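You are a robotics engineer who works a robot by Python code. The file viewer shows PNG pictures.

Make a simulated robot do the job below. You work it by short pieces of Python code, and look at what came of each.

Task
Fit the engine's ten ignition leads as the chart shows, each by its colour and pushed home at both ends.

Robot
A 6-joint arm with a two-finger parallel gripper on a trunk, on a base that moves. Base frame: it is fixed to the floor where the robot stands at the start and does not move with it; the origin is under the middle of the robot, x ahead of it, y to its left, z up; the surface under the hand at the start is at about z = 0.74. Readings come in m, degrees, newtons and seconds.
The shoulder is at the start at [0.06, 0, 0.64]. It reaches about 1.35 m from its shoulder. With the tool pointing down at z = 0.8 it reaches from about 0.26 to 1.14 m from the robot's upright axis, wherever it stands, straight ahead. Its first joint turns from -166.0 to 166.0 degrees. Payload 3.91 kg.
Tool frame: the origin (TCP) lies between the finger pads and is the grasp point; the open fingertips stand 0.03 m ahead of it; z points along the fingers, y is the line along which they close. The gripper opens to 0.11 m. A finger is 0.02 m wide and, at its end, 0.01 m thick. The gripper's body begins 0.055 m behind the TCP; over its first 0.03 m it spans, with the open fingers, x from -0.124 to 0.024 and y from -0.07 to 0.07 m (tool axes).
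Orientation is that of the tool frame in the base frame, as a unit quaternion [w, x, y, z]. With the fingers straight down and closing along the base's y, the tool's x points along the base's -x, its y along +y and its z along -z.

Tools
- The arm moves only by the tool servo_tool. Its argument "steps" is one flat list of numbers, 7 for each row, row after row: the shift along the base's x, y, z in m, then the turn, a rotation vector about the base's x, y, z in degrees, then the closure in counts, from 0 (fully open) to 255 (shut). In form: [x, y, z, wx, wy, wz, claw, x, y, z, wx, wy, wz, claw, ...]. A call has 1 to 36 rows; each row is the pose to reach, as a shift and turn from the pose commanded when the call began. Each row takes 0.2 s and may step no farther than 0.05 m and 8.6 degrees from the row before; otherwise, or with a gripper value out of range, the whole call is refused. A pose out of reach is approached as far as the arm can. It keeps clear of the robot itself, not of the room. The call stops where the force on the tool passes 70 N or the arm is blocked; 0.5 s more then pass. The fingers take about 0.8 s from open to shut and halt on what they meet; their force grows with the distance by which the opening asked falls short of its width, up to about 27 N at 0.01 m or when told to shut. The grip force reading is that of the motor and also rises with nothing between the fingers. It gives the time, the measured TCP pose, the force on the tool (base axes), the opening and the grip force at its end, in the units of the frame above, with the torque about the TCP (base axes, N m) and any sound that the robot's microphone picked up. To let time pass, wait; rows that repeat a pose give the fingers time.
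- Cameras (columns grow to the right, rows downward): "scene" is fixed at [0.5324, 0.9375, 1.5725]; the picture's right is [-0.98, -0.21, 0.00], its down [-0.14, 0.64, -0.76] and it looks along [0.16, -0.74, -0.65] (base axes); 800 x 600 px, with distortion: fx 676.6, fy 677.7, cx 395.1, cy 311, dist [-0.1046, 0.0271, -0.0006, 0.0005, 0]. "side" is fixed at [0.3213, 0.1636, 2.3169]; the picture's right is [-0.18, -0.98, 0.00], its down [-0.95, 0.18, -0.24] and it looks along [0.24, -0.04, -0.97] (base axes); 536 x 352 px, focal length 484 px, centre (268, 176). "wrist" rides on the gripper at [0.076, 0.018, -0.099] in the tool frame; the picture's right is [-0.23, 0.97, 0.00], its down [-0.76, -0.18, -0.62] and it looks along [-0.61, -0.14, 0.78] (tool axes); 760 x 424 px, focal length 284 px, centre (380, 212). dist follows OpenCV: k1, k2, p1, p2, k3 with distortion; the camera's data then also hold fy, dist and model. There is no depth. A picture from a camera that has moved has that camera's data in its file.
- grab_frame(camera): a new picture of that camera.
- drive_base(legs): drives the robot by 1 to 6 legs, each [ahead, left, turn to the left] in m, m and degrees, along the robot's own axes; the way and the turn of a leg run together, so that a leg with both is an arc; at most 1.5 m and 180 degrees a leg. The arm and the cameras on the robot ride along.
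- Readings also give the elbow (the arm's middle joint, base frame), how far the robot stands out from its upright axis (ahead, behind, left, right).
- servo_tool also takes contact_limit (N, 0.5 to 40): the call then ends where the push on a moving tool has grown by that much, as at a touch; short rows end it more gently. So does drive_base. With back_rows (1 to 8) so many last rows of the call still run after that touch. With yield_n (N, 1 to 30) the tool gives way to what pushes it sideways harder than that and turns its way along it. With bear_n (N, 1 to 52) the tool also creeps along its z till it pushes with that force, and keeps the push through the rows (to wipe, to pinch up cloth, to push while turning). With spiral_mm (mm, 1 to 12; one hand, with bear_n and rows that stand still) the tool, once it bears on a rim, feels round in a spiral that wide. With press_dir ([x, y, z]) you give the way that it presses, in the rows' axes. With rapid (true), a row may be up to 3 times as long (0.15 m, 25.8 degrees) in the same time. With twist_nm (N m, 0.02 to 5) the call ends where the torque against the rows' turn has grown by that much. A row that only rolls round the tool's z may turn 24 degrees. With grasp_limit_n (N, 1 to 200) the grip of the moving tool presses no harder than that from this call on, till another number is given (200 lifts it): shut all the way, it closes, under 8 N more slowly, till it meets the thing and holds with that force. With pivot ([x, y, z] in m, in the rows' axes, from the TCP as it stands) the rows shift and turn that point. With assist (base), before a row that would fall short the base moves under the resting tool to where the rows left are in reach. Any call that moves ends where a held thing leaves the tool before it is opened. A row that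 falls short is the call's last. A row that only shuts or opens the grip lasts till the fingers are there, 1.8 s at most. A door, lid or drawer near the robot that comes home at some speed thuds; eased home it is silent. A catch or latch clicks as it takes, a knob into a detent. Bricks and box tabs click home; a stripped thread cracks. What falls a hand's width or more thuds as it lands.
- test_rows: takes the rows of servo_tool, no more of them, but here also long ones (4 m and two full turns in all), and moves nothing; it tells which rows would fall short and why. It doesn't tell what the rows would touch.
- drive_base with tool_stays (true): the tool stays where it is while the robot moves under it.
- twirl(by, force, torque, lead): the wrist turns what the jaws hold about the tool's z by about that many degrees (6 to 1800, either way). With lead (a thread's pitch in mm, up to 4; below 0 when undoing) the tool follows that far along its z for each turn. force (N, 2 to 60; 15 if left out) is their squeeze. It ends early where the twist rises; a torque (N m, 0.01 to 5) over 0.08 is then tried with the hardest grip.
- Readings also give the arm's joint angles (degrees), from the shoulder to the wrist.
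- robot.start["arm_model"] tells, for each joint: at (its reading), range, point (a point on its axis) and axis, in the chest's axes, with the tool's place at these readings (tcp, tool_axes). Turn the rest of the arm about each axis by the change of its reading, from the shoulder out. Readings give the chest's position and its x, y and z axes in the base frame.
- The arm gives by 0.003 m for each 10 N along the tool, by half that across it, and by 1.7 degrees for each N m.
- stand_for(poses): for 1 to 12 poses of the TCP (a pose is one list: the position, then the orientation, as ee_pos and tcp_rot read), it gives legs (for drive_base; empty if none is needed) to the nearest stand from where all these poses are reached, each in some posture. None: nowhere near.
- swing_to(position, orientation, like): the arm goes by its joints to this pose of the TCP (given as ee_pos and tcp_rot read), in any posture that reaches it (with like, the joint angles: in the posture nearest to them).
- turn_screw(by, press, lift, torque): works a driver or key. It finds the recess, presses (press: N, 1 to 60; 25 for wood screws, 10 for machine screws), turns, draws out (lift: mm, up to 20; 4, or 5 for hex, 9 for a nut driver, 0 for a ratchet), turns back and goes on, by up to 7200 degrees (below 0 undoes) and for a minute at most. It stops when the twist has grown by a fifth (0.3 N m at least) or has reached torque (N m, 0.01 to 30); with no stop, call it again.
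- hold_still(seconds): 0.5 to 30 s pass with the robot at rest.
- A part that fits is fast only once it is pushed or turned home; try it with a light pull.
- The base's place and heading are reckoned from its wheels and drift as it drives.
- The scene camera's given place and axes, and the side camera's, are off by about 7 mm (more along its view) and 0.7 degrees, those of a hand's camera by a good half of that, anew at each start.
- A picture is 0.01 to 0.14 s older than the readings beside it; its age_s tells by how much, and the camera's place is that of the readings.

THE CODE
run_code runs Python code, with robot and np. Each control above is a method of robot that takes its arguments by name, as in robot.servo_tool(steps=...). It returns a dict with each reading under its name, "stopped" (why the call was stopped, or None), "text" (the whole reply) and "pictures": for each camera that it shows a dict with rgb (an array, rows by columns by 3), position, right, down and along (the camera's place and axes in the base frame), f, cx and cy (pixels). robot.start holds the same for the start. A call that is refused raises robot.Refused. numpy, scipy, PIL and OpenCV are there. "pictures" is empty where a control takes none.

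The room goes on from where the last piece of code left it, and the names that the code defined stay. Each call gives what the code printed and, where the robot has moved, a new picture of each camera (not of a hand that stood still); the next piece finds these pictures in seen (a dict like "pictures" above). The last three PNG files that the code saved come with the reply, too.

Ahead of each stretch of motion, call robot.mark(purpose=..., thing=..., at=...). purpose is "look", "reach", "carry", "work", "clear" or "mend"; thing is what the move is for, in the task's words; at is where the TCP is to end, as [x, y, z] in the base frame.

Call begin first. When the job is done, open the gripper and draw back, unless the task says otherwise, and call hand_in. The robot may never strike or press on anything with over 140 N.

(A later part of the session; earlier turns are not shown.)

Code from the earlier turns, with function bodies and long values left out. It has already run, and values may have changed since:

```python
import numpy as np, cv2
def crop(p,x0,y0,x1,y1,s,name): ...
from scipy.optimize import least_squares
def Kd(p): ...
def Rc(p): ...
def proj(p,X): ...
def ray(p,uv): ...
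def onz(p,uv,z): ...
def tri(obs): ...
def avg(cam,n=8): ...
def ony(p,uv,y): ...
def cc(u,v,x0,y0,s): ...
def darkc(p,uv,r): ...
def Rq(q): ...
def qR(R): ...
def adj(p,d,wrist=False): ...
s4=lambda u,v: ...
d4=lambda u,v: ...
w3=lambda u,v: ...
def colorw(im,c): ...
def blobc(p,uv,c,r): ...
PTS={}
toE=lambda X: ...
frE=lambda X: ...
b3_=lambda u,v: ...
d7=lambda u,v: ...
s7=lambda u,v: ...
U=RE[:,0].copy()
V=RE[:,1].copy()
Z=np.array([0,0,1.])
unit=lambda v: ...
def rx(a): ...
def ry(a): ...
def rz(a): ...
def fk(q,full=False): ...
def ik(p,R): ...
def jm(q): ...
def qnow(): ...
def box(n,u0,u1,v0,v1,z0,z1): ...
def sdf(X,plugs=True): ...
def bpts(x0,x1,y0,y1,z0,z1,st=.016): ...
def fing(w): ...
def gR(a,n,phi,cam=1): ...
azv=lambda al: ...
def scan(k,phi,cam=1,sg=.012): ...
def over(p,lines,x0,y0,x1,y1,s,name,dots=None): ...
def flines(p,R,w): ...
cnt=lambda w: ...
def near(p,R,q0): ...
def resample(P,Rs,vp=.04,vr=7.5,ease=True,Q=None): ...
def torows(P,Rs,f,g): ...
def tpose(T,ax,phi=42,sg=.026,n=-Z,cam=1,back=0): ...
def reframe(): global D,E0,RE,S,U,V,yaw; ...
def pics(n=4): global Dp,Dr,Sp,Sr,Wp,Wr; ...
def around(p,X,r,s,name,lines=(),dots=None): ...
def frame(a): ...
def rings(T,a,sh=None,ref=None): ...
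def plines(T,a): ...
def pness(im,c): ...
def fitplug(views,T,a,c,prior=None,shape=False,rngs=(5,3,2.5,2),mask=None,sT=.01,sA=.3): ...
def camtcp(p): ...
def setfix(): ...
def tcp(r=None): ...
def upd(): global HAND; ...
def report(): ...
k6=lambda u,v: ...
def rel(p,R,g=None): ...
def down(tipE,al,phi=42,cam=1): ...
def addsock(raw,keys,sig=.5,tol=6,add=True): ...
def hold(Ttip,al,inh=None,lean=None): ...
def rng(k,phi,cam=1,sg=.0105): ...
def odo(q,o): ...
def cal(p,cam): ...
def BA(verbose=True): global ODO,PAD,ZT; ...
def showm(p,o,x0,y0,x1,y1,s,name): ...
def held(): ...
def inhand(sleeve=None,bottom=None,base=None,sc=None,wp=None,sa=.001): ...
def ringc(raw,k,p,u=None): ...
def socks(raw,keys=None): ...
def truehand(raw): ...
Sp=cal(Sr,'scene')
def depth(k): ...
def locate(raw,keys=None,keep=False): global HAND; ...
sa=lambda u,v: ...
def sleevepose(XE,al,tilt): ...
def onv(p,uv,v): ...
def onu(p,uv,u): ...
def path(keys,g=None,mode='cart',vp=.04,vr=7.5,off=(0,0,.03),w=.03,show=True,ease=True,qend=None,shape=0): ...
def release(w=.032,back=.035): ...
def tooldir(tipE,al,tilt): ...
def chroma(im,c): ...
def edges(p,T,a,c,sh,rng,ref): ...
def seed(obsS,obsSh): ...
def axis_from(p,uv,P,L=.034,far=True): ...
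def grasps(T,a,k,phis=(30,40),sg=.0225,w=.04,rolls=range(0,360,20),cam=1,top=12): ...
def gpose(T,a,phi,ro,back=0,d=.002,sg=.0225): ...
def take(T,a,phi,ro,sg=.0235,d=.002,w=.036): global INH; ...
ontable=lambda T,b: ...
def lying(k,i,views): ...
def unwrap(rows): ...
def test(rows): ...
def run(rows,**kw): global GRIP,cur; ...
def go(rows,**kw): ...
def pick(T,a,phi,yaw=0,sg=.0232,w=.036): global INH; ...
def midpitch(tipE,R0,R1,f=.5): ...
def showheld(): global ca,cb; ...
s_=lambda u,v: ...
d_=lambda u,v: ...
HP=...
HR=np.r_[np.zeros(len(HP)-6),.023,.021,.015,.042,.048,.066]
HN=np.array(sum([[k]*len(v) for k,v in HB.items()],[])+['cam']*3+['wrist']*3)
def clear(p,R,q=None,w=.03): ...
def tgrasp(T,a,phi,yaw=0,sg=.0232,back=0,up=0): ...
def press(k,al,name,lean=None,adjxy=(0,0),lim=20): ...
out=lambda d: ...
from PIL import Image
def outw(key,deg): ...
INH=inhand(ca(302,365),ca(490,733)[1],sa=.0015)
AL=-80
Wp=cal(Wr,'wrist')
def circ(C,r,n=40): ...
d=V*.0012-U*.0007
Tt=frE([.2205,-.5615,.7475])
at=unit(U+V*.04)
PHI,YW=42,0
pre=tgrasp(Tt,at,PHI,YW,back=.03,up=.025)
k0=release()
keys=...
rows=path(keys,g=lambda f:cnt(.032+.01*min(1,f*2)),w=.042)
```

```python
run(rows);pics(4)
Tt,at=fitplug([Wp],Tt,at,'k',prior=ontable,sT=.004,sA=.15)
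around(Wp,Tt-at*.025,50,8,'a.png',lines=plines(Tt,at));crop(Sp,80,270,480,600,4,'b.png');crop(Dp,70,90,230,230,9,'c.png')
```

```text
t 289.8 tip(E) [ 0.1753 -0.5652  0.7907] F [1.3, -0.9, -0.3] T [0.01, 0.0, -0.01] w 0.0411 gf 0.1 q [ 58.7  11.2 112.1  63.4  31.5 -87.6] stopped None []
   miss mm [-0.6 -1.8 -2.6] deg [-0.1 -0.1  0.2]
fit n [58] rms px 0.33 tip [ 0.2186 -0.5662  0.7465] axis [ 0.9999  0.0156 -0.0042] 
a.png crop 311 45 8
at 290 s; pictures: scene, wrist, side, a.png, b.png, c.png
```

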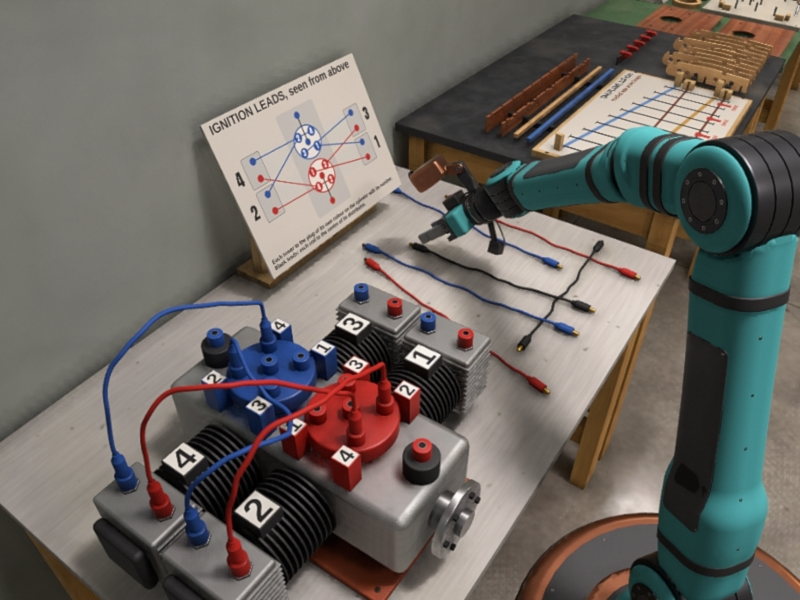

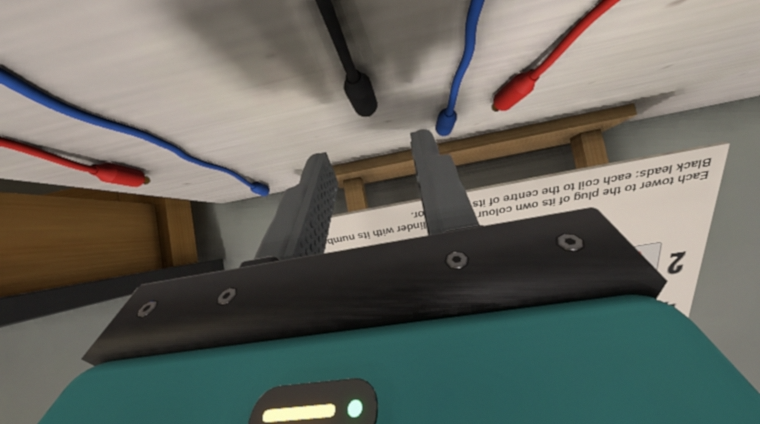

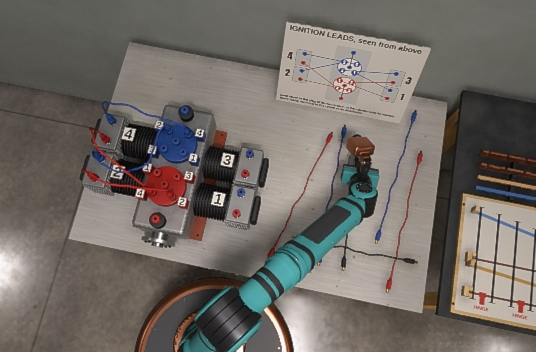

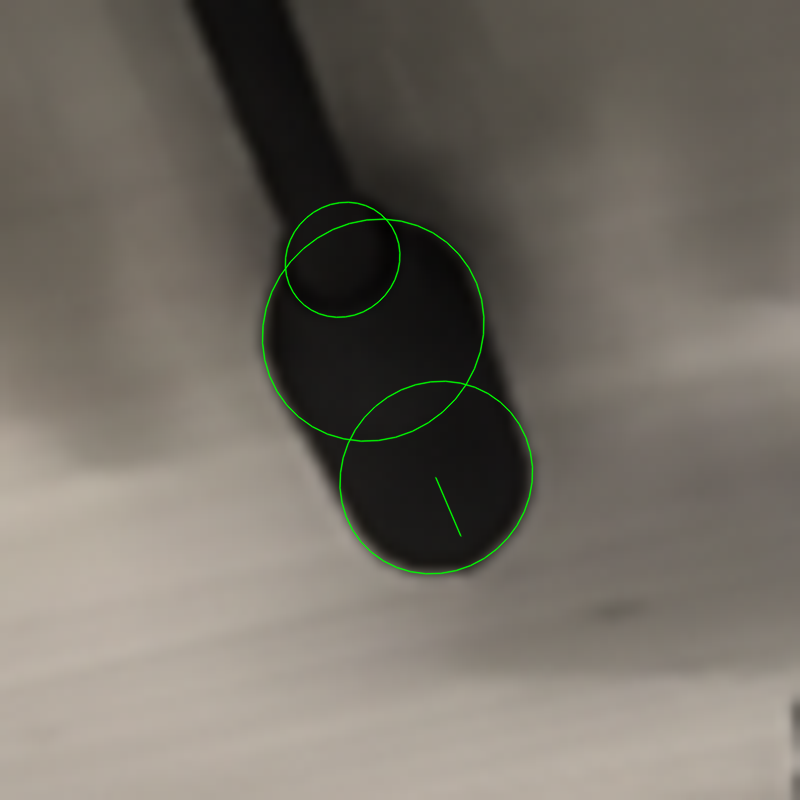

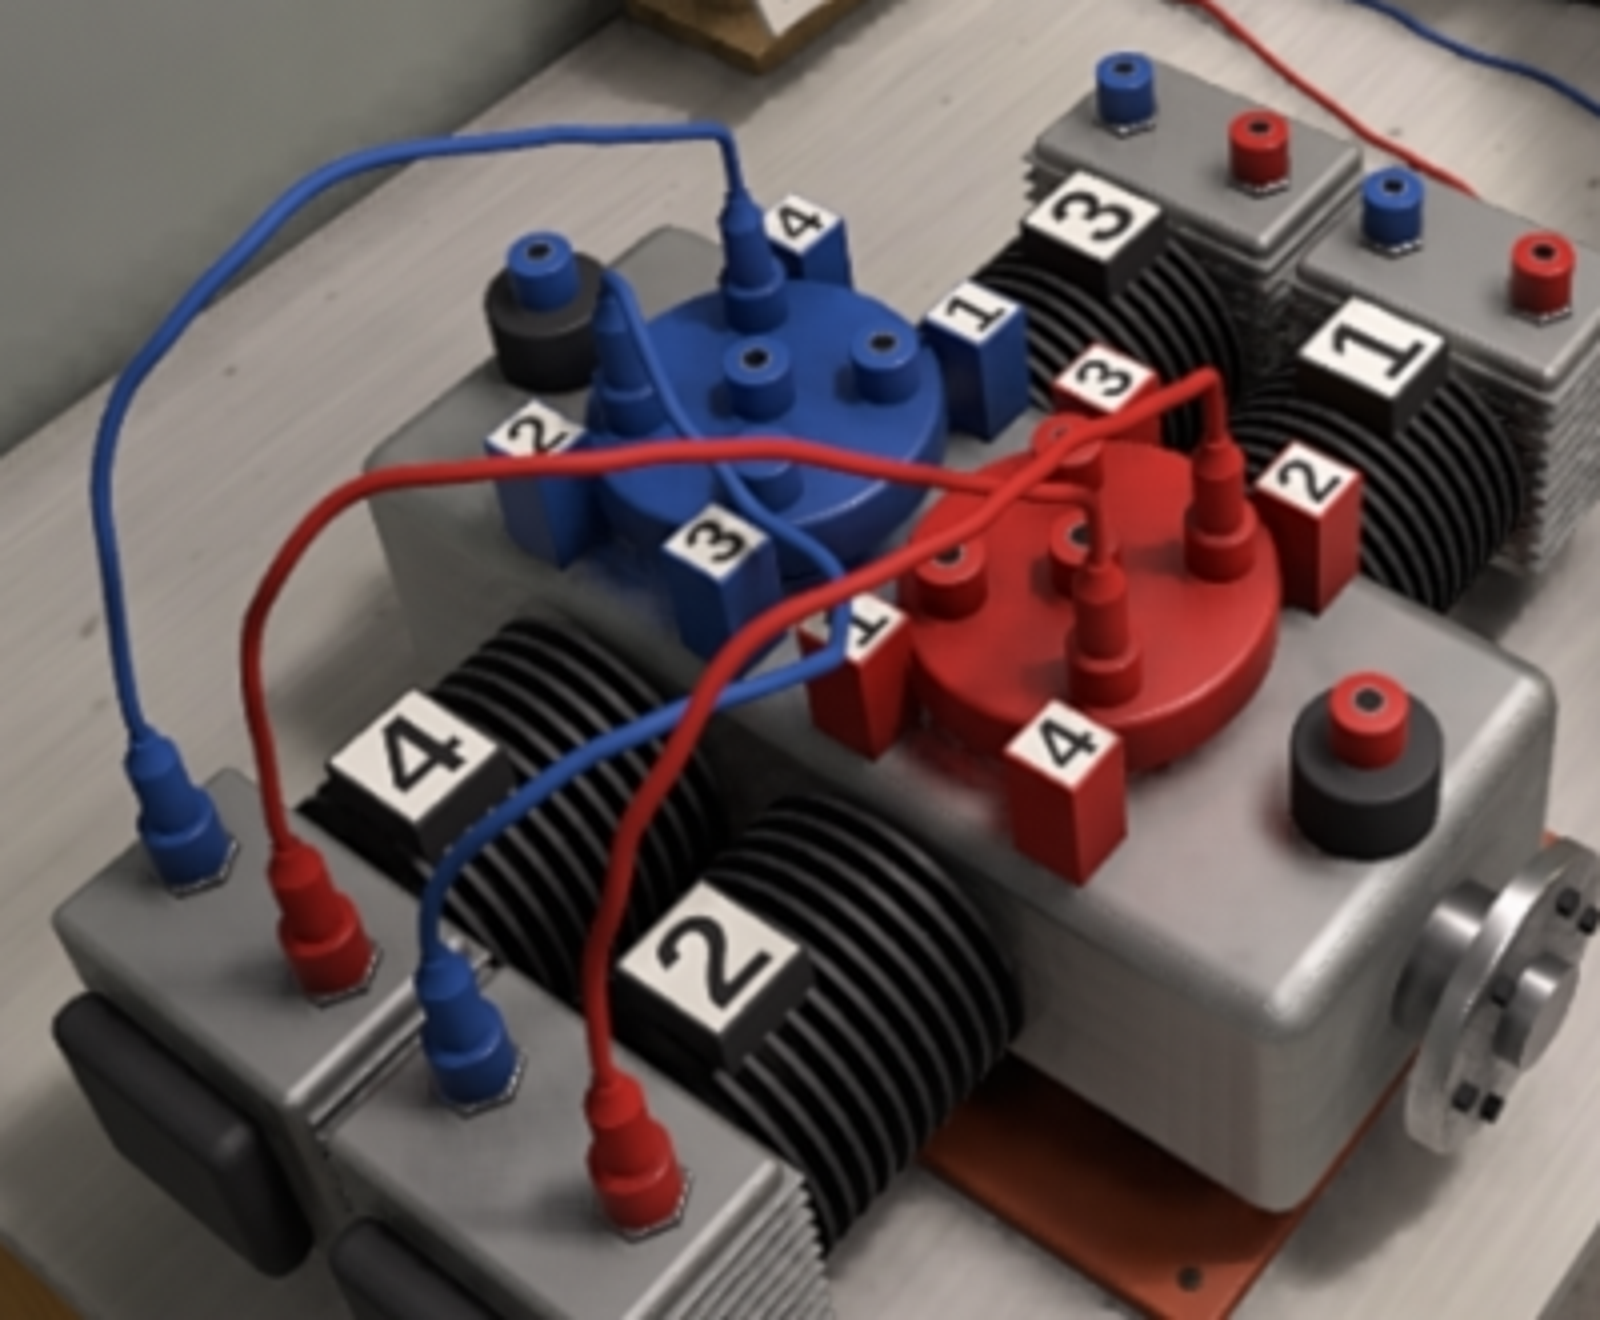

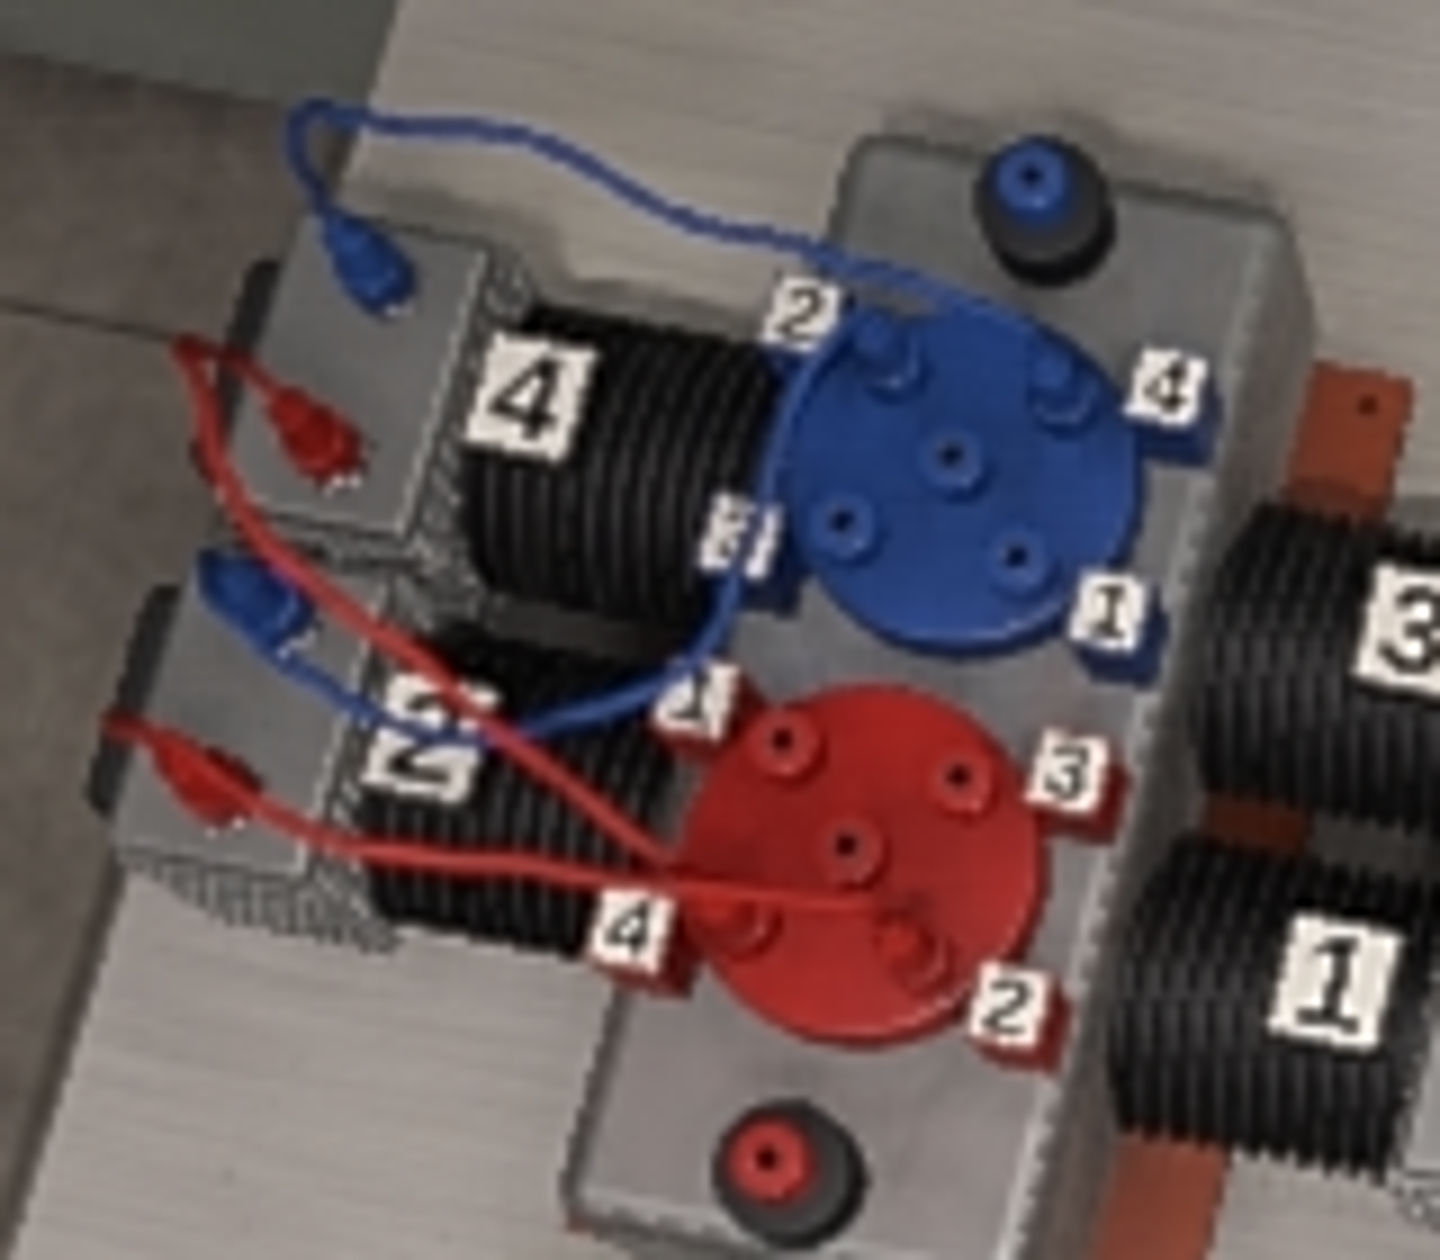

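```python
def pdist(P,L):
    A,B=L[:-1],L[1:];d=B-A;t=np.clip(((P[:,None]-A)*d).sum(2)/(d*d).sum(1),0,1);return np.linalg.norm(P[:,None]-(A+t[...,None]*d),axis=2).min(1)
def cable(a,b,views,L=.395,n=22,h=.07):
    A,B=PTS[a]+Z*.034,PTS[b]+Z*.034;t=np.linspace(0,1,n)[:,None]
    def rs(P):
        s=np.r_[0,np.cumsum(np.linalg.norm(np.diff(P,axis=0),axis=1))];return np.c_[[np.interp(t[:,0]*s[-1],s,P[:,j]) for j in range(P.shape[1])]].T
    X0=np.array([tri([(p,rs(l)[i]) for p,l in views])[0] for i in range(n)]) if len(views)>1 else A+(B-A)*t+Z*h*np.sin(np.pi*t)**.5
    def un(x): return np.vstack([A,x.reshape(-1,3),B])
    def res(x):
        X=un(x);r=[]
        for p,l in views:
            uv=proj(p,X);r+=[pdist(uv[1:-1],l)/.7,pdist(l,uv)/1.]
        Y=np.vstack([A-Z*L/(n-1),X,B-Z*L/(n-1)])
        r+=[(np.linalg.norm(np.diff(X,axis=0),axis=1)-L/(n-1))/.002,np.diff(Y,2,axis=0).ravel()/.005];return np.concatenate(r)
    s=least_squares(res,X0[1:-1].ravel(),x_scale=.01,max_nfev=80);X=un(s.x);print(a,'cost %.0f'%s.cost,'len %.3f'%np.linalg.norm(np.diff(X,axis=0),axis=1).sum());return X
sc_=lambda L:np.array([cc(u,v,80,270,4) for u,v in L]);sd_=lambda L:np.array([cc(u,v,70,90,9) for u,v in L])
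CAB={}
CAB['R2']=cable('R2','r2',[(Sp,sc_([(1215,440),(1212,380),(1195,380),(1100,425),(1040,470),(970,530),(860,580),(760,625),(700,705),(635,815),(600,950),(595,1020),(605,1080)])),(Dp,sd_([(895,930),(865,905),(760,895),(660,880),(520,862),(360,852),(290,825),(200,765),(130,728),(105,720),(130,728),(175,755)]))])
CAB['R4']=cable('R4','r4',[(Sp,sc_([(1100,565),(1095,505),(1075,492),(960,482),(800,450),(700,448),(560,468),(380,478),(320,515),(260,600),(248,680),(265,770),(285,850)])),(Dp,sd_([(715,910),(660,865),(560,780),(440,680),(320,595),(240,515),(205,430),(195,375),(180,345),(235,360),(280,405)]))])
CAB['B2']=cable('B2','b2',[(Sp,sc_([(608,305),(610,275),(630,300),(670,400),(740,505),(820,548),(845,600),(838,650),(760,688),(620,740),(510,815),(445,880),(428,930),(435,960)])),(Dp,sd_([(872,335),(850,305),(815,355),(780,440),(760,520),(728,600),(700,660),(600,710),(500,738),(420,738),(340,700),(280,640),(220,595),(205,555),(228,575)]))])
CAB['B4']=cable('B4','b4',[(Sp,sc_([(738,200),(725,135),(690,130),(560,135),(400,152),(320,182),(220,280),(130,385),(100,480),(112,620),(138,745)])),(Dp,sd_([(1045,360),(1020,325),(930,285),(800,245),(700,222),(610,175),(510,132),(380,122),(320,108),(295,135),(305,180),(335,225)]))])
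for k,X in CAB.items(): print(k);print(np.round(toE(X)[::2],3).tolist())
```

```text
R2 cost 11 len 0.401
R4 cost 18 len 0.401
B2 cost 33 len 0.395
B4 cost 14 len 0.394
R2
[[-0.097, -0.03, 0.978], [-0.101, -0.021, 1.012], [-0.107, 0.009, 1.034], [-0.112, 0.041, 1.053], [-0.119, 0.075, 1.07], [-0.124, 0.11, 1.081], [-0.114, 0.146, 1.087], [-0.103, 0.179, 1.074], [-0.095, 0.202, 1.044], [-0.089, 0.214, 1.007], [-0.085, 0.22, 0.968]]
R4
[[-0.097, 0.03, 0.978], [-0.099, 0.036, 1.013], [-0.085, 0.064, 1.034], [-0.072, 0.091, 1.057], [-0.06, 0.119, 1.079], [-0.044, 0.15, 1.091], [-0.017, 0.176, 1.093], [0.01, 0.196, 1.078], [0.024, 0.214, 1.046], [0.034, 0.218, 1.008], [0.039, 0.221, 0.968]]
B2
[[0.098, 0.03, 0.978], [0.077, 0.038, 0.994], [0.051, 0.049, 0.97], [0.02, 0.056, 0.952], [-0.016, 0.059, 0.957], [-0.045, 0.08, 0.972], [-0.067, 0.105, 0.993], [-0.071, 0.137, 1.012], [-0.054, 0.171, 1.014], [-0.037, 0.202, 0.997], [-0.023, 0.22, 0.967]]
B4
[[0.098, -0.03, 0.978], [0.095, -0.024, 1.011], [0.096, 0.007, 1.032], [0.092, 0.037, 1.053], [0.09, 0.069, 1.073], [0.095, 0.103, 1.086], [0.097, 0.14, 1.085], [0.1, 0.175, 1.07], [0.105, 0.201, 1.043], [0.103, 0.213, 1.006], [0.103, 0.22, 0.968]]
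at 290 s; pictures: none, as the robot has not moved
```

```python
HN_=np.array(HN)
for n in dict.fromkeys(HN): m=HN_==n;print(n,np.round(HP[m].min(0),3),np.round(HP[m].max(0),3),np.unique(np.round(np.broadcast_to(HR,len(HP))[m],3)),m.sum())
Image.fromarray(Sr['rgb'][140:270,400:540]).resize((1120,1040),Image.LANCZOS).save('a.png')
```

```text
body [-0.024 -0.057 -0.1  ] [ 0.024  0.057 -0.055] [0.] 116
blk [-0.046 -0.03  -0.1  ] [-0.024  0.03  -0.057] [0.] 18
copper [-0.125 -0.045 -0.17 ] [-0.083  0.045 -0.055] [0.] 128
cam [ 0.06   0.015 -0.135] [ 0.09   0.021 -0.109] [0.015 0.021 0.023] 3
wrist [ 0.     0.    -0.205] [ 0.    0.   -0.12] [0.042 0.048 0.066] 3
at 290 s; pictures: a.png
```

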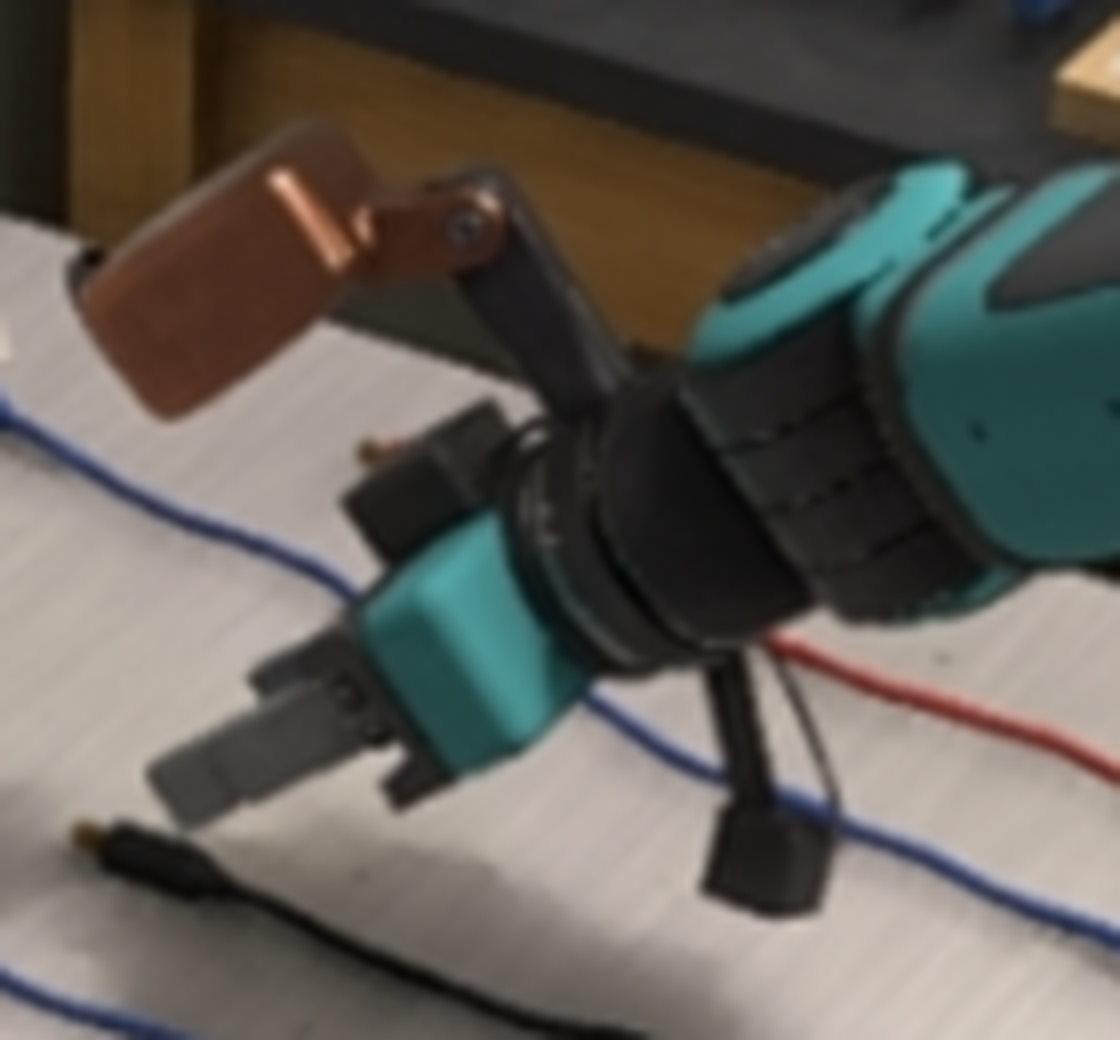

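```python
def boxpts(x,y,z,s=.004): return np.array(np.meshgrid(*[np.linspace(a,b,max(2,int((b-a)/s)+1)) for a,b in (x,y,z)])).reshape(3,-1).T
HV=np.vstack([boxpts((-.01,.01),(-.02,.02),(-.0,.03)),boxpts((-.01,.01),(-.03,.03),(-.055,0)),boxpts((-.024,.024),(-.057,.057),(-.1,-.055)),boxpts((-.046,-.024),(-.03,.03),(-.1,-.057)),boxpts((-.04,.04),(-.04,.04),(-.24,-.1)),boxpts((-.125,-.083),(-.045,.045),(-.15,-.055)),boxpts((-.1,0),(-.012,.012),(-.19,-.15)),boxpts((.06,.1),(0,.036),(-.14,-.1))])
def envelope(p,R,g=.005):
    X=toE(HV@R.T+p);ij=np.round(X[:,:2]/g).astype(int);o=ij.min(0)-3;ij-=o;H=np.full(ij.max(0)+4,9.);np.minimum.at(H,(ij[:,0],ij[:,1]),X[:,2]);return H,o,g
def push(env,C):
    H,o,g=env;I,J=np.indices(H.shape);gx,gy=(I+o[0])*g,(J+o[1])*g;out=0
    for c in toE(C):
        i,j=np.round(c[:2]/g).astype(int)-o
        if 0<=i<H.shape[0] and 0<=j<H.shape[1] and H[i,j]<c[2]+.003:
            out=max(out,np.sqrt((gx-c[0])**2+(gy-c[1])**2+np.maximum(c[2]+.003-H,0)**2).min())
    return out
def arc(a,b,h):
    A,B=PTS[a]+Z*.034,PTS[b]+Z*.034;t=np.linspace(0,np.pi,22)[:,None];return A+(B-A)*(1-np.cos(t))/2+Z*h*np.sin(t)
FUT={'B3':arc('B3','b3',.125),'R1':arc('R1','r1',.125),'B1':arc('B1','b1',.14),'R3':arc('R3','r3',.14),'BC':arc('BC','Bcoil',.13),'RC':arc('RC','Rcoil',.13)}
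ALS=list(range(-135,-29,15))+list(range(30,166,15))
TAB={}
for k in list(FUT)+['Bcoil','Rcoil']:
    print('---',k)
    for al in ALS:
        R=gR(-Z,azv(al),42);p=PTS[k]+Z*.0105-R[:,2]*.03;s=ik(p,R)
        if not s or jm(s[0])<2: continue
        c=clear(p,R,s[0],.03)
        if c[0]<0.004: continue
        e=envelope(p,R);d={n:push(e,C) for n,C in {**CAB,**FUT}.items() if n!=k and n!=k[0]+'C'*(k.endswith('coil'))}
        TAB[k,al]=(c,d);print(al,'J6 %.0f J7 %.0f'%(s[0][4],s[0][5]),'%.0f %s'%(c[0]*1000,c[1]),' '.join('%s:%.0f'%(n,v*1000) for n,v in d.items() if v>0))
```

```text
--- B3
-105 J6 108 J7 -44 11 copper/plugr4 R4:2 B2:9 B4:30
-90 J6 100 J7 -55 14 copper/plugr4 R4:34 B2:9 B4:7
-75 J6 92 J7 -65 11 copper/plugr4 R4:47 B2:17
-60 J6 83 J7 -75 16 copper/plugb2 R2:9 R4:42 B2:39
-45 J6 73 J7 -86 22 copper/post R2:27 R4:42 B2:37
60 J6 52 J7 111 13 copper/post R1:26 B1:30 R3:45
75 J6 63 J7 96 18 copper/post B1:47 R3:48
90 J6 74 J7 84 21 body/plugB4 B1:45 R3:16 BC:7
105 J6 84 J7 73 16 blk/plugB4 B4:4 B1:34 BC:12
120 J6 93 J7 63 9 blk/plugB4 B4:11 B1:18 BC:22
135 J6 102 J7 53 6 blk/plugB4 B4:18 B1:10 BC:37
150 J6 109 J7 43 5 copper/Bcoil B2:8 B4:26 BC:49
--- R1
-120 J6 113 J7 -29 24 copper/plugr4 R4:15 B4:6
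-105 J6 108 J7 -40 13 copper/plugb2 R4:45 B2:12
-90 J6 102 J7 -51 13 copper/plugr2 R2:4 R4:42 B2:43
-75 J6 94 J7 -61 17 copper/plugr2 R2:36 R4:49 B2:27
-60 J6 86 J7 -71 14 copper/plugr2 R2:42 R4:49 B2:12
-45 J6 76 J7 -82 32 body/plugR4 R2:40 R4:38
-30 J6 66 J7 -94 25 body/plugR4 R2:47 R4:28 RC:5
30 J6 35 J7 167 6 copper/Rcoil R2:28 R4:2 RC:49
45 J6 42 J7 136 6 blk/plugR2 R2:19 R3:11 RC:36
60 J6 52 J7 113 9 blk/plugR2 R2:12 R3:19 RC:22
75 J6 63 J7 97 16 blk/plugR2 R2:6 R3:36 RC:12
90 J6 74 J7 85 21 body/plugR2 B1:25 R3:46 RC:7
105 J6 83 J7 74 18 copper/post B1:49 R3:43
120 J6 92 J7 64 13 copper/post B3:32 B1:41 R3:28
--- B1
-120 J6 111 J7 -37 9 blk/plugB2 B4:46 B3:25 BC:22
-105 J6 105 J7 -48 16 blk/plugB2 B4:37 B3:32 BC:12
-90 J6 97 J7 -58 21 body/plugB2 R4:5 B4:10 B3:33 BC:7
-75 J6 89 J7 -68 18 copper/post R4:16 B3:23
-60 J6 80 J7 -78 13 copper/post R4:39 B2:29 B3:13 R1:15
45 J6 46 J7 123 22 copper/post B3:6 R1:45 R3:50
60 J6 57 J7 105 38 copper/r3 B3:10 R1:13 R3:45
75 J6 68 J7 91 35 copper/r3 B3:18 R3:48
90 J6 78 J7 80 36 copper/b3 B3:37 R3:27
105 J6 88 J7 69 33 copper/r3 B3:51
120 J6 96 J7 59 35 copper/b3 B3:45
135 J6 104 J7 49 32 body/plugB4 B3:28
150 J6 110 J7 38 25 body/plugB4 B4:4 B3:23 BC:5
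--- R3
-120 J6 111 J7 -33 13 copper/post B4:8 B3:16 R1:11
-105 J6 105 J7 -44 18 copper/post R4:14 R1:21
-90 J6 99 J7 -55 21 body/plugR4 R4:41 B2:26 R1:31 RC:7
-75 J6 91 J7 -65 16 blk/plugR4 R2:21 R4:44 B2:38 R1:32 RC:12
-60 J6 83 J7 -75 9 blk/plugR4 R2:45 R4:28 B2:7 R1:28 RC:22
-45 J6 73 J7 -86 6 blk/plugR4 R2:42 R4:20 R1:27 RC:37
-30 J6 62 J7 -99 6 copper/Rcoil R2:32 R4:9 R1:24 RC:49
30 J6 38 J7 153 25 body/plugR2 R2:3 R1:25 RC:5
45 J6 47 J7 125 32 body/plugR2 R1:34
60 J6 57 J7 106 38 copper/lab1 R1:48
75 J6 68 J7 92 32 copper/b1 R1:42 B1:4
90 J6 78 J7 80 37 copper/b1 R1:27 B1:43
105 J6 87 J7 69 31 copper/b1 R1:12 B1:46
120 J6 96 J7 59 38 copper/lab3 B3:24 R1:6 B1:52
135 J6 103 J7 49 22 copper/post B3:48 R1:3 B1:50
--- BC
-120 J6 113 J7 -36 33 body/plugB2 B2:11 B4:42
-105 J6 106 J7 -47 36 body/plugB2 B2:11 B4:48
-90 J6 99 J7 -58 35 copper/plugr4 R4:5 B2:14 B4:37 B3:6
-75 J6 90 J7 -68 35 copper/plugr4 R4:20 B2:13 B4:21 B3:13
-60 J6 80 J7 -78 21 copper/post R4:28 B2:12 B4:8 B3:21
-45 J6 70 J7 -89 13 copper/dist R4:45 B2:29 B3:27
45 J6 44 J7 126 13 copper/dist B3:28 R1:27 B1:44 R3:44
60 J6 55 J7 107 21 copper/post B3:35 B1:51 R3:47
75 J6 66 J7 93 38 copper/lab3 B4:6 B3:48 B1:35 R3:33
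90 J6 76 J7 82 38 copper/lab3 B4:10 B3:49 B1:20
105 J6 86 J7 71 36 body/plugB4 B4:15 B3:31 B1:8
120 J6 95 J7 62 33 body/plugB4 B4:22 B3:17
135 J6 104 J7 51 32 body/plugB4 B4:24 B3:3
150 J6 110 J7 41 30 copper/Bcoil B4:28
--- RC
-120 J6 112 J7 -30 21 copper/post R4:14 R1:22
-105 J6 107 J7 -41 37 copper/plugr2 R4:41 B2:23 R1:14
-90 J6 101 J7 -51 35 copper/plugb2 R2:21 R4:44 B2:40 R1:7
-75 J6 94 J7 -61 33 copper/plugr2 R2:43 R4:38 B2:16
-60 J6 86 J7 -72 33 body/plugR4 R2:46 R4:31
-45 J6 76 J7 -82 32 body/plugR4 R2:51 R4:17
-30 J6 66 J7 -95 30 copper/Rcoil R2:37 R4:18
30 J6 37 J7 163 30 copper/Rcoil R2:23
45 J6 45 J7 132 32 body/plugR2 R2:23 R1:9
60 J6 55 J7 111 33 body/plugR2 R2:15 R1:23
75 J6 66 J7 95 36 body/plugR2 R2:13 R1:36 R3:10
90 J6 76 J7 83 38 copper/lab1 R2:8 R1:49 B1:13 R3:22
105 J6 85 J7 72 38 copper/lab1 R1:42 B1:40 R3:39
120 J6 94 J7 62 21 copper/post B3:8 R1:31 B1:47 R3:51
135 J6 101 J7 51 13 copper/dist B3:38 R1:28 B1:39 R3:44
--- Bcoil
-105 J6 107 J7 -52 53 body/plugB2 
-90 J6 98 J7 -62 37 copper/plugb4 
-75 J6 89 J7 -72 24 body/plugB2 B4:26
-60 J6 78 J7 -82 15 body/plugB2 B4:45
60 J6 55 J7 106 15 body/plugB4 B4:4 B3:32
75 J6 67 J7 93 24 body/plugB4 B3:8
90 J6 78 J7 82 38 body/plugB4 
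105 J6 88 J7 72 53 body/plugB4 
120 J6 98 J7 63 66 body/plugB4 
135 J6 107 J7 53 79 body/plugB4 
--- Rcoil
-120 J6 112 J7 -24 15 body/plugR4 R2:44 R4:17 B2:31
-105 J6 109 J7 -34 24 body/plugR4 R2:33
-90 J6 104 J7 -45 38 body/plugR4 R2:13
-75 J6 98 J7 -55 52 body/plugR4 
-60 J6 92 J7 -65 65 body/plugR4 
-45 J6 84 J7 -76 79 body/plugR4 
-30 J6 75 J7 -88 78 copper/flange 
45 J6 46 J7 142 79 body/plugR2 
60 J6 56 J7 117 66 body/plugR2 
75 J6 67 J7 99 52 body/plugR2 
90 J6 77 J7 85 38 body/plugR2 
105 J6 86 J7 73 24 body/plugR2 R1:17
120 J6 93 J7 63 15 body/plugR2 R2:2 R1:44
at 290 s; pictures: none, as the robot has not moved
```

```python
ca=pick(Tt,at,PHI,YW);T,A=held();cb=around(Sp,T-A*.022,24,16,'b.png',lines=plines(T,A))
def bright(name,g=.5):
    a=np.asarray(Image.open(name).convert('RGB'))/255.;Image.fromarray((a**g*255).astype('uint8')).save(name)
bright('a.png',.45)
```

```text
rows 4 joint margin 35 min|J6| 28 end [ 57.  15. 112.  69.  28. -92.] hand 0.015 cam/table @4 fingers 0.001 table @4
t 291.4 tip(E) [ 0.1949 -0.5663  0.7495] F [-0.5, 0.2, 0.2] T [-0.01, 0.01, -0.01] w 0.0143 gf 27.4 q [ 57.4  14.4 112.6  68.7  27.8 -91.8] stopped None []
   miss mm [-0.4  0.3  1.4] deg [ 0.3  0.  -0.1]
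a.png crop 341 128 14
b.png crop 395 222 16
at 291 s; pictures: scene, wrist, side, b.png, a.png
```

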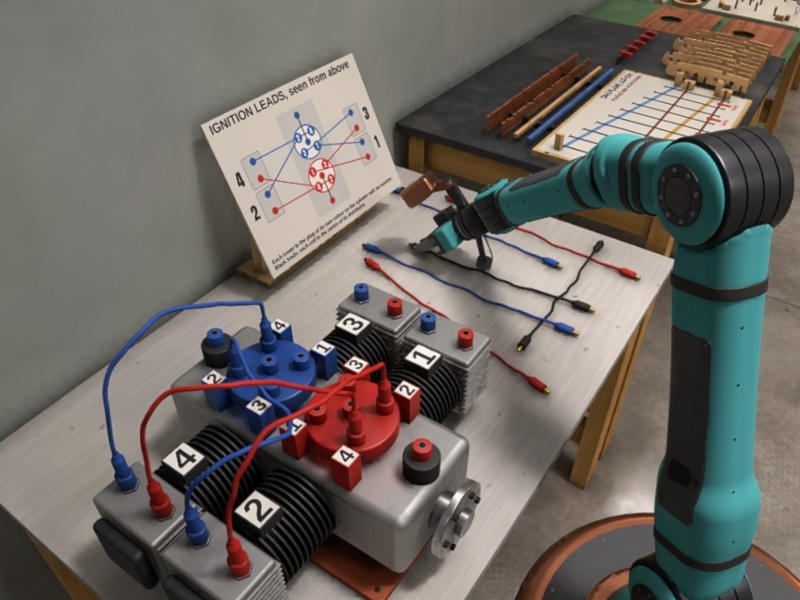

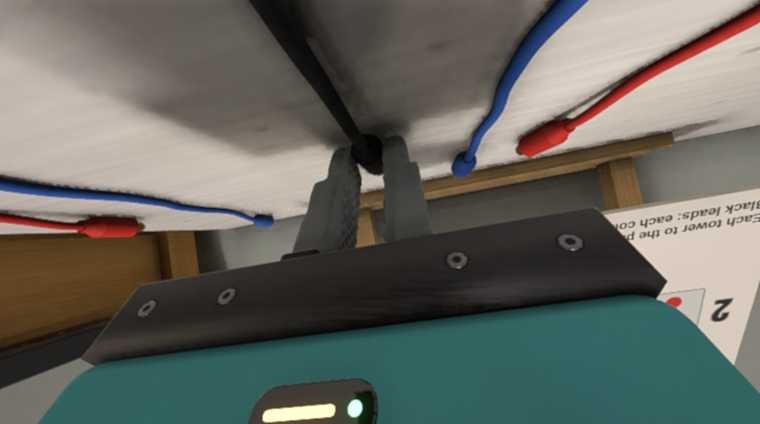

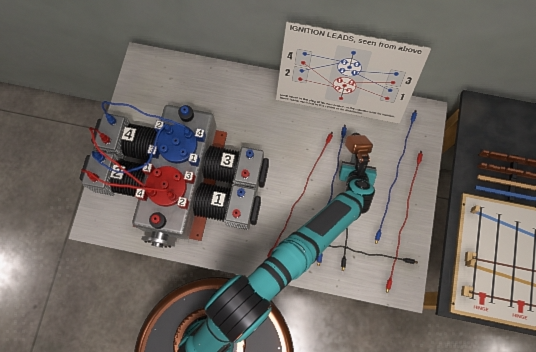

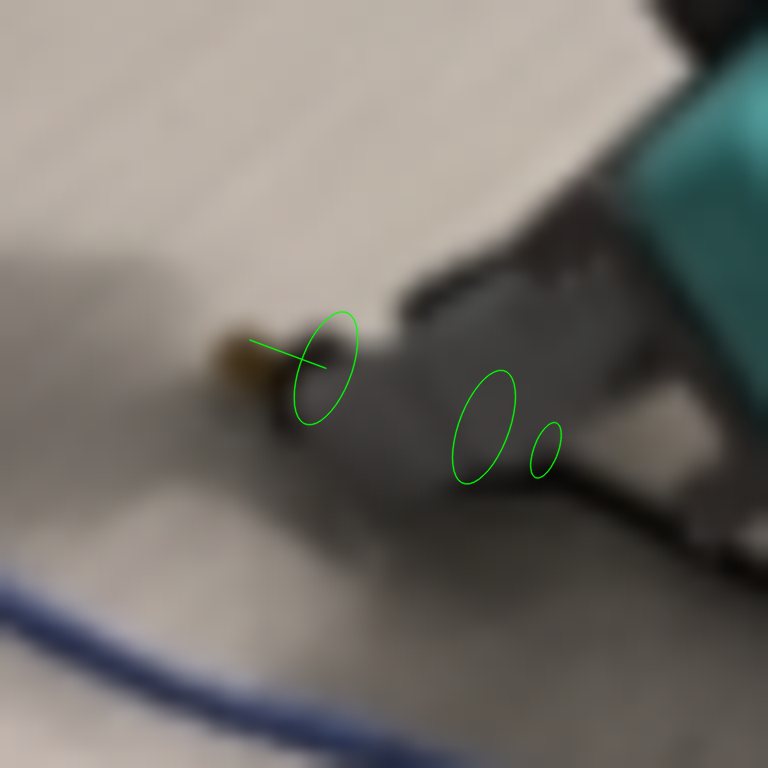

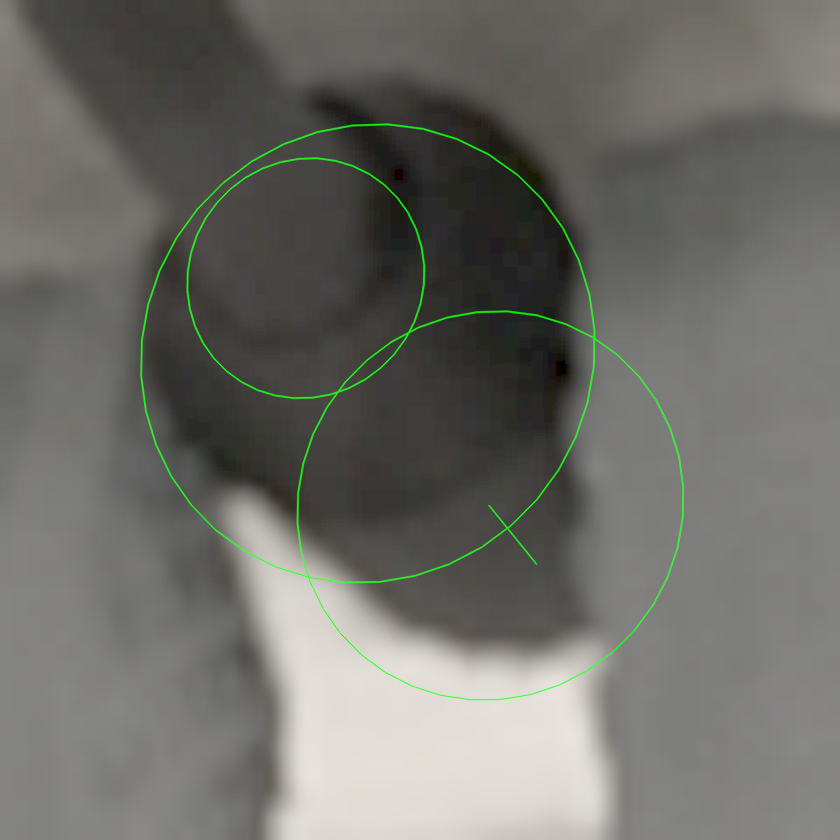

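```python
INH0=INH;INH=inhand(ca(298,235),ca(480,648)[1])
p0,R0=tcp();tipE=toE(p0+R0[:,2]*.03)
keys=[tooldir(tipE+[-.015,0,.06],181,-44),tooldir([.09,-.565,.935],181,-28),tooldir([-.03,-.55,1.07],192,-5),tooldir([-.06,-.46,1.14],222,5),tooldir([-.058,-.30,1.14],252,12),tooldir([-.055,-.195,1.10],262,15)]
rows=path(keys,shape=5);print(test(rows))
for al in (-110,-113,-116,-119):
    for h in (-.012,.016):
        p,R=hold(PTS['RC']+Z*h,al);q=ik(p,R)[0];e=envelope(p,R);print(al,h,np.round(q),clear(p,R,q,.028),{n:round(push(e,C),3) for n,C in CAB.items()})
```

```text
inhand d [ 1.8 -0. ] tilt 1.2 scene off [0. 0. 0.] res [-0.  0.  0.] [-0.0136  0.      0.049 ] [-0.653  -0.      0.7574]
rows 26 joint margin 14 min|J6| 28 end [ 16. -10.  95. -15.  99. -77.] hand 0.025 cam/table @1 fingers 0.008 table @1
every row is in reach
True
-110 -0.012 [-11.   2. 103. -24. 108. -37.] (np.float64(0.0367), 'copper/post', np.float64(0.0027), 'plugR4') {'R2': 0, 'R4': np.float64(0.035), 'B2': np.float64(0.006), 'B4': 0}
-110 0.016 [-11.   2. 100. -25. 111. -38.] (np.float64(0.0573), 'copper/post', np.float64(0.0055), 'plugR4') {'R2': 0, 'R4': np.float64(0.035), 'B2': np.float64(0.006), 'B4': 0}
-113 -0.012 [-11.   3. 102. -23. 109. -35.] (np.float64(0.0339), 'copper/post', np.float64(0.0038), 'plugR4') {'R2': 0, 'R4': np.float64(0.027), 'B2': 0, 'B4': 0}
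-113 0.016 [-11.   2. 100. -23. 112. -36.] (np.float64(0.0538), 'copper/post', np.float64(0.0063), 'plugR4') {'R2': 0, 'R4': np.float64(0.027), 'B2': 0, 'B4': 0}
-116 -0.012 [-10.   3. 102. -21. 110. -33.] (np.float64(0.03), 'copper/post', np.float64(0.0044), 'plugR4') {'R2': 0, 'R4': np.float64(0.023), 'B2': 0, 'B4': 0}
-116 0.016 [-10.   3.  99. -22. 113. -34.] (np.float64(0.0504), 'copper/post', np.float64(0.0072), 'plugR4') {'R2': 0, 'R4': np.float64(0.023), 'B2': 0, 'B4': 0}
-119 -0.012 [ -9.   3. 101. -20. 111. -31.] (np.float64(0.0264), 'copper/post', np.float64(0.0051), 'plugR4') {'R2': 0, 'R4': np.float64(0.019), 'B2': 0, 'B4': 0}
-119 0.016 [ -9.   3.  99. -20. 114. -32.] (np.float64(0.0468), 'copper/post', np.float64(0.0083), 'plugR4') {'R2': 0, 'R4': np.float64(0.019), 'B2': 0, 'B4': 0}
at 291 s; pictures: scene, wrist, side
```

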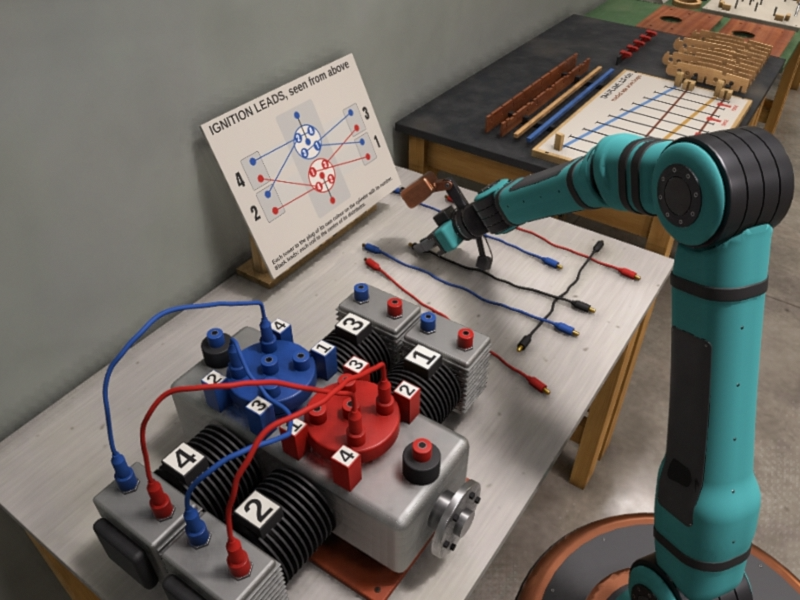

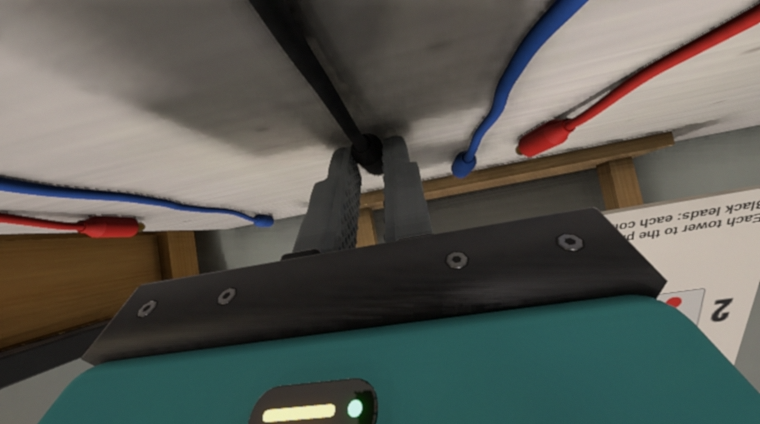

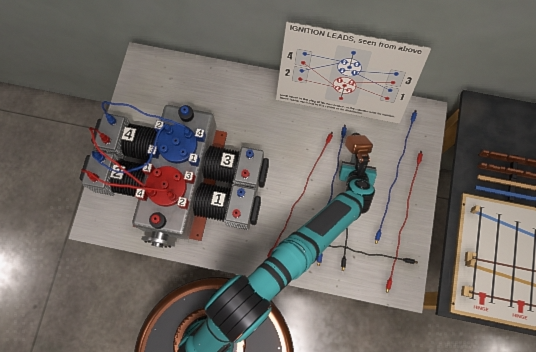

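```python
AL=-115
robot.mark(purpose='carry',thing='black lead to the centre of the red distributor',at=[float(x) for x in hold(PTS['RC']+Z*.016,AL)[0]])
run(rows);pics(2);showheld();bright('a.png',.5)
```

```text
t 297.8 tip(E) [-0.0556 -0.1933  1.1004] F [-0.8, 0.5, -0.2] T [0.04, -0.04, 0.02] w 0.0145 gf 27.2 q [ 15.8 -10.7  95.2 -14.5  99.  -77.3] stopped None []
   miss mm [0.1 1.8 0.5] deg [0.1 0.1 0.1]
a.png crop 340 125 12
b.png crop 399 189 12
at 299 s; pictures: scene, wrist, side, b.png, a.png
```

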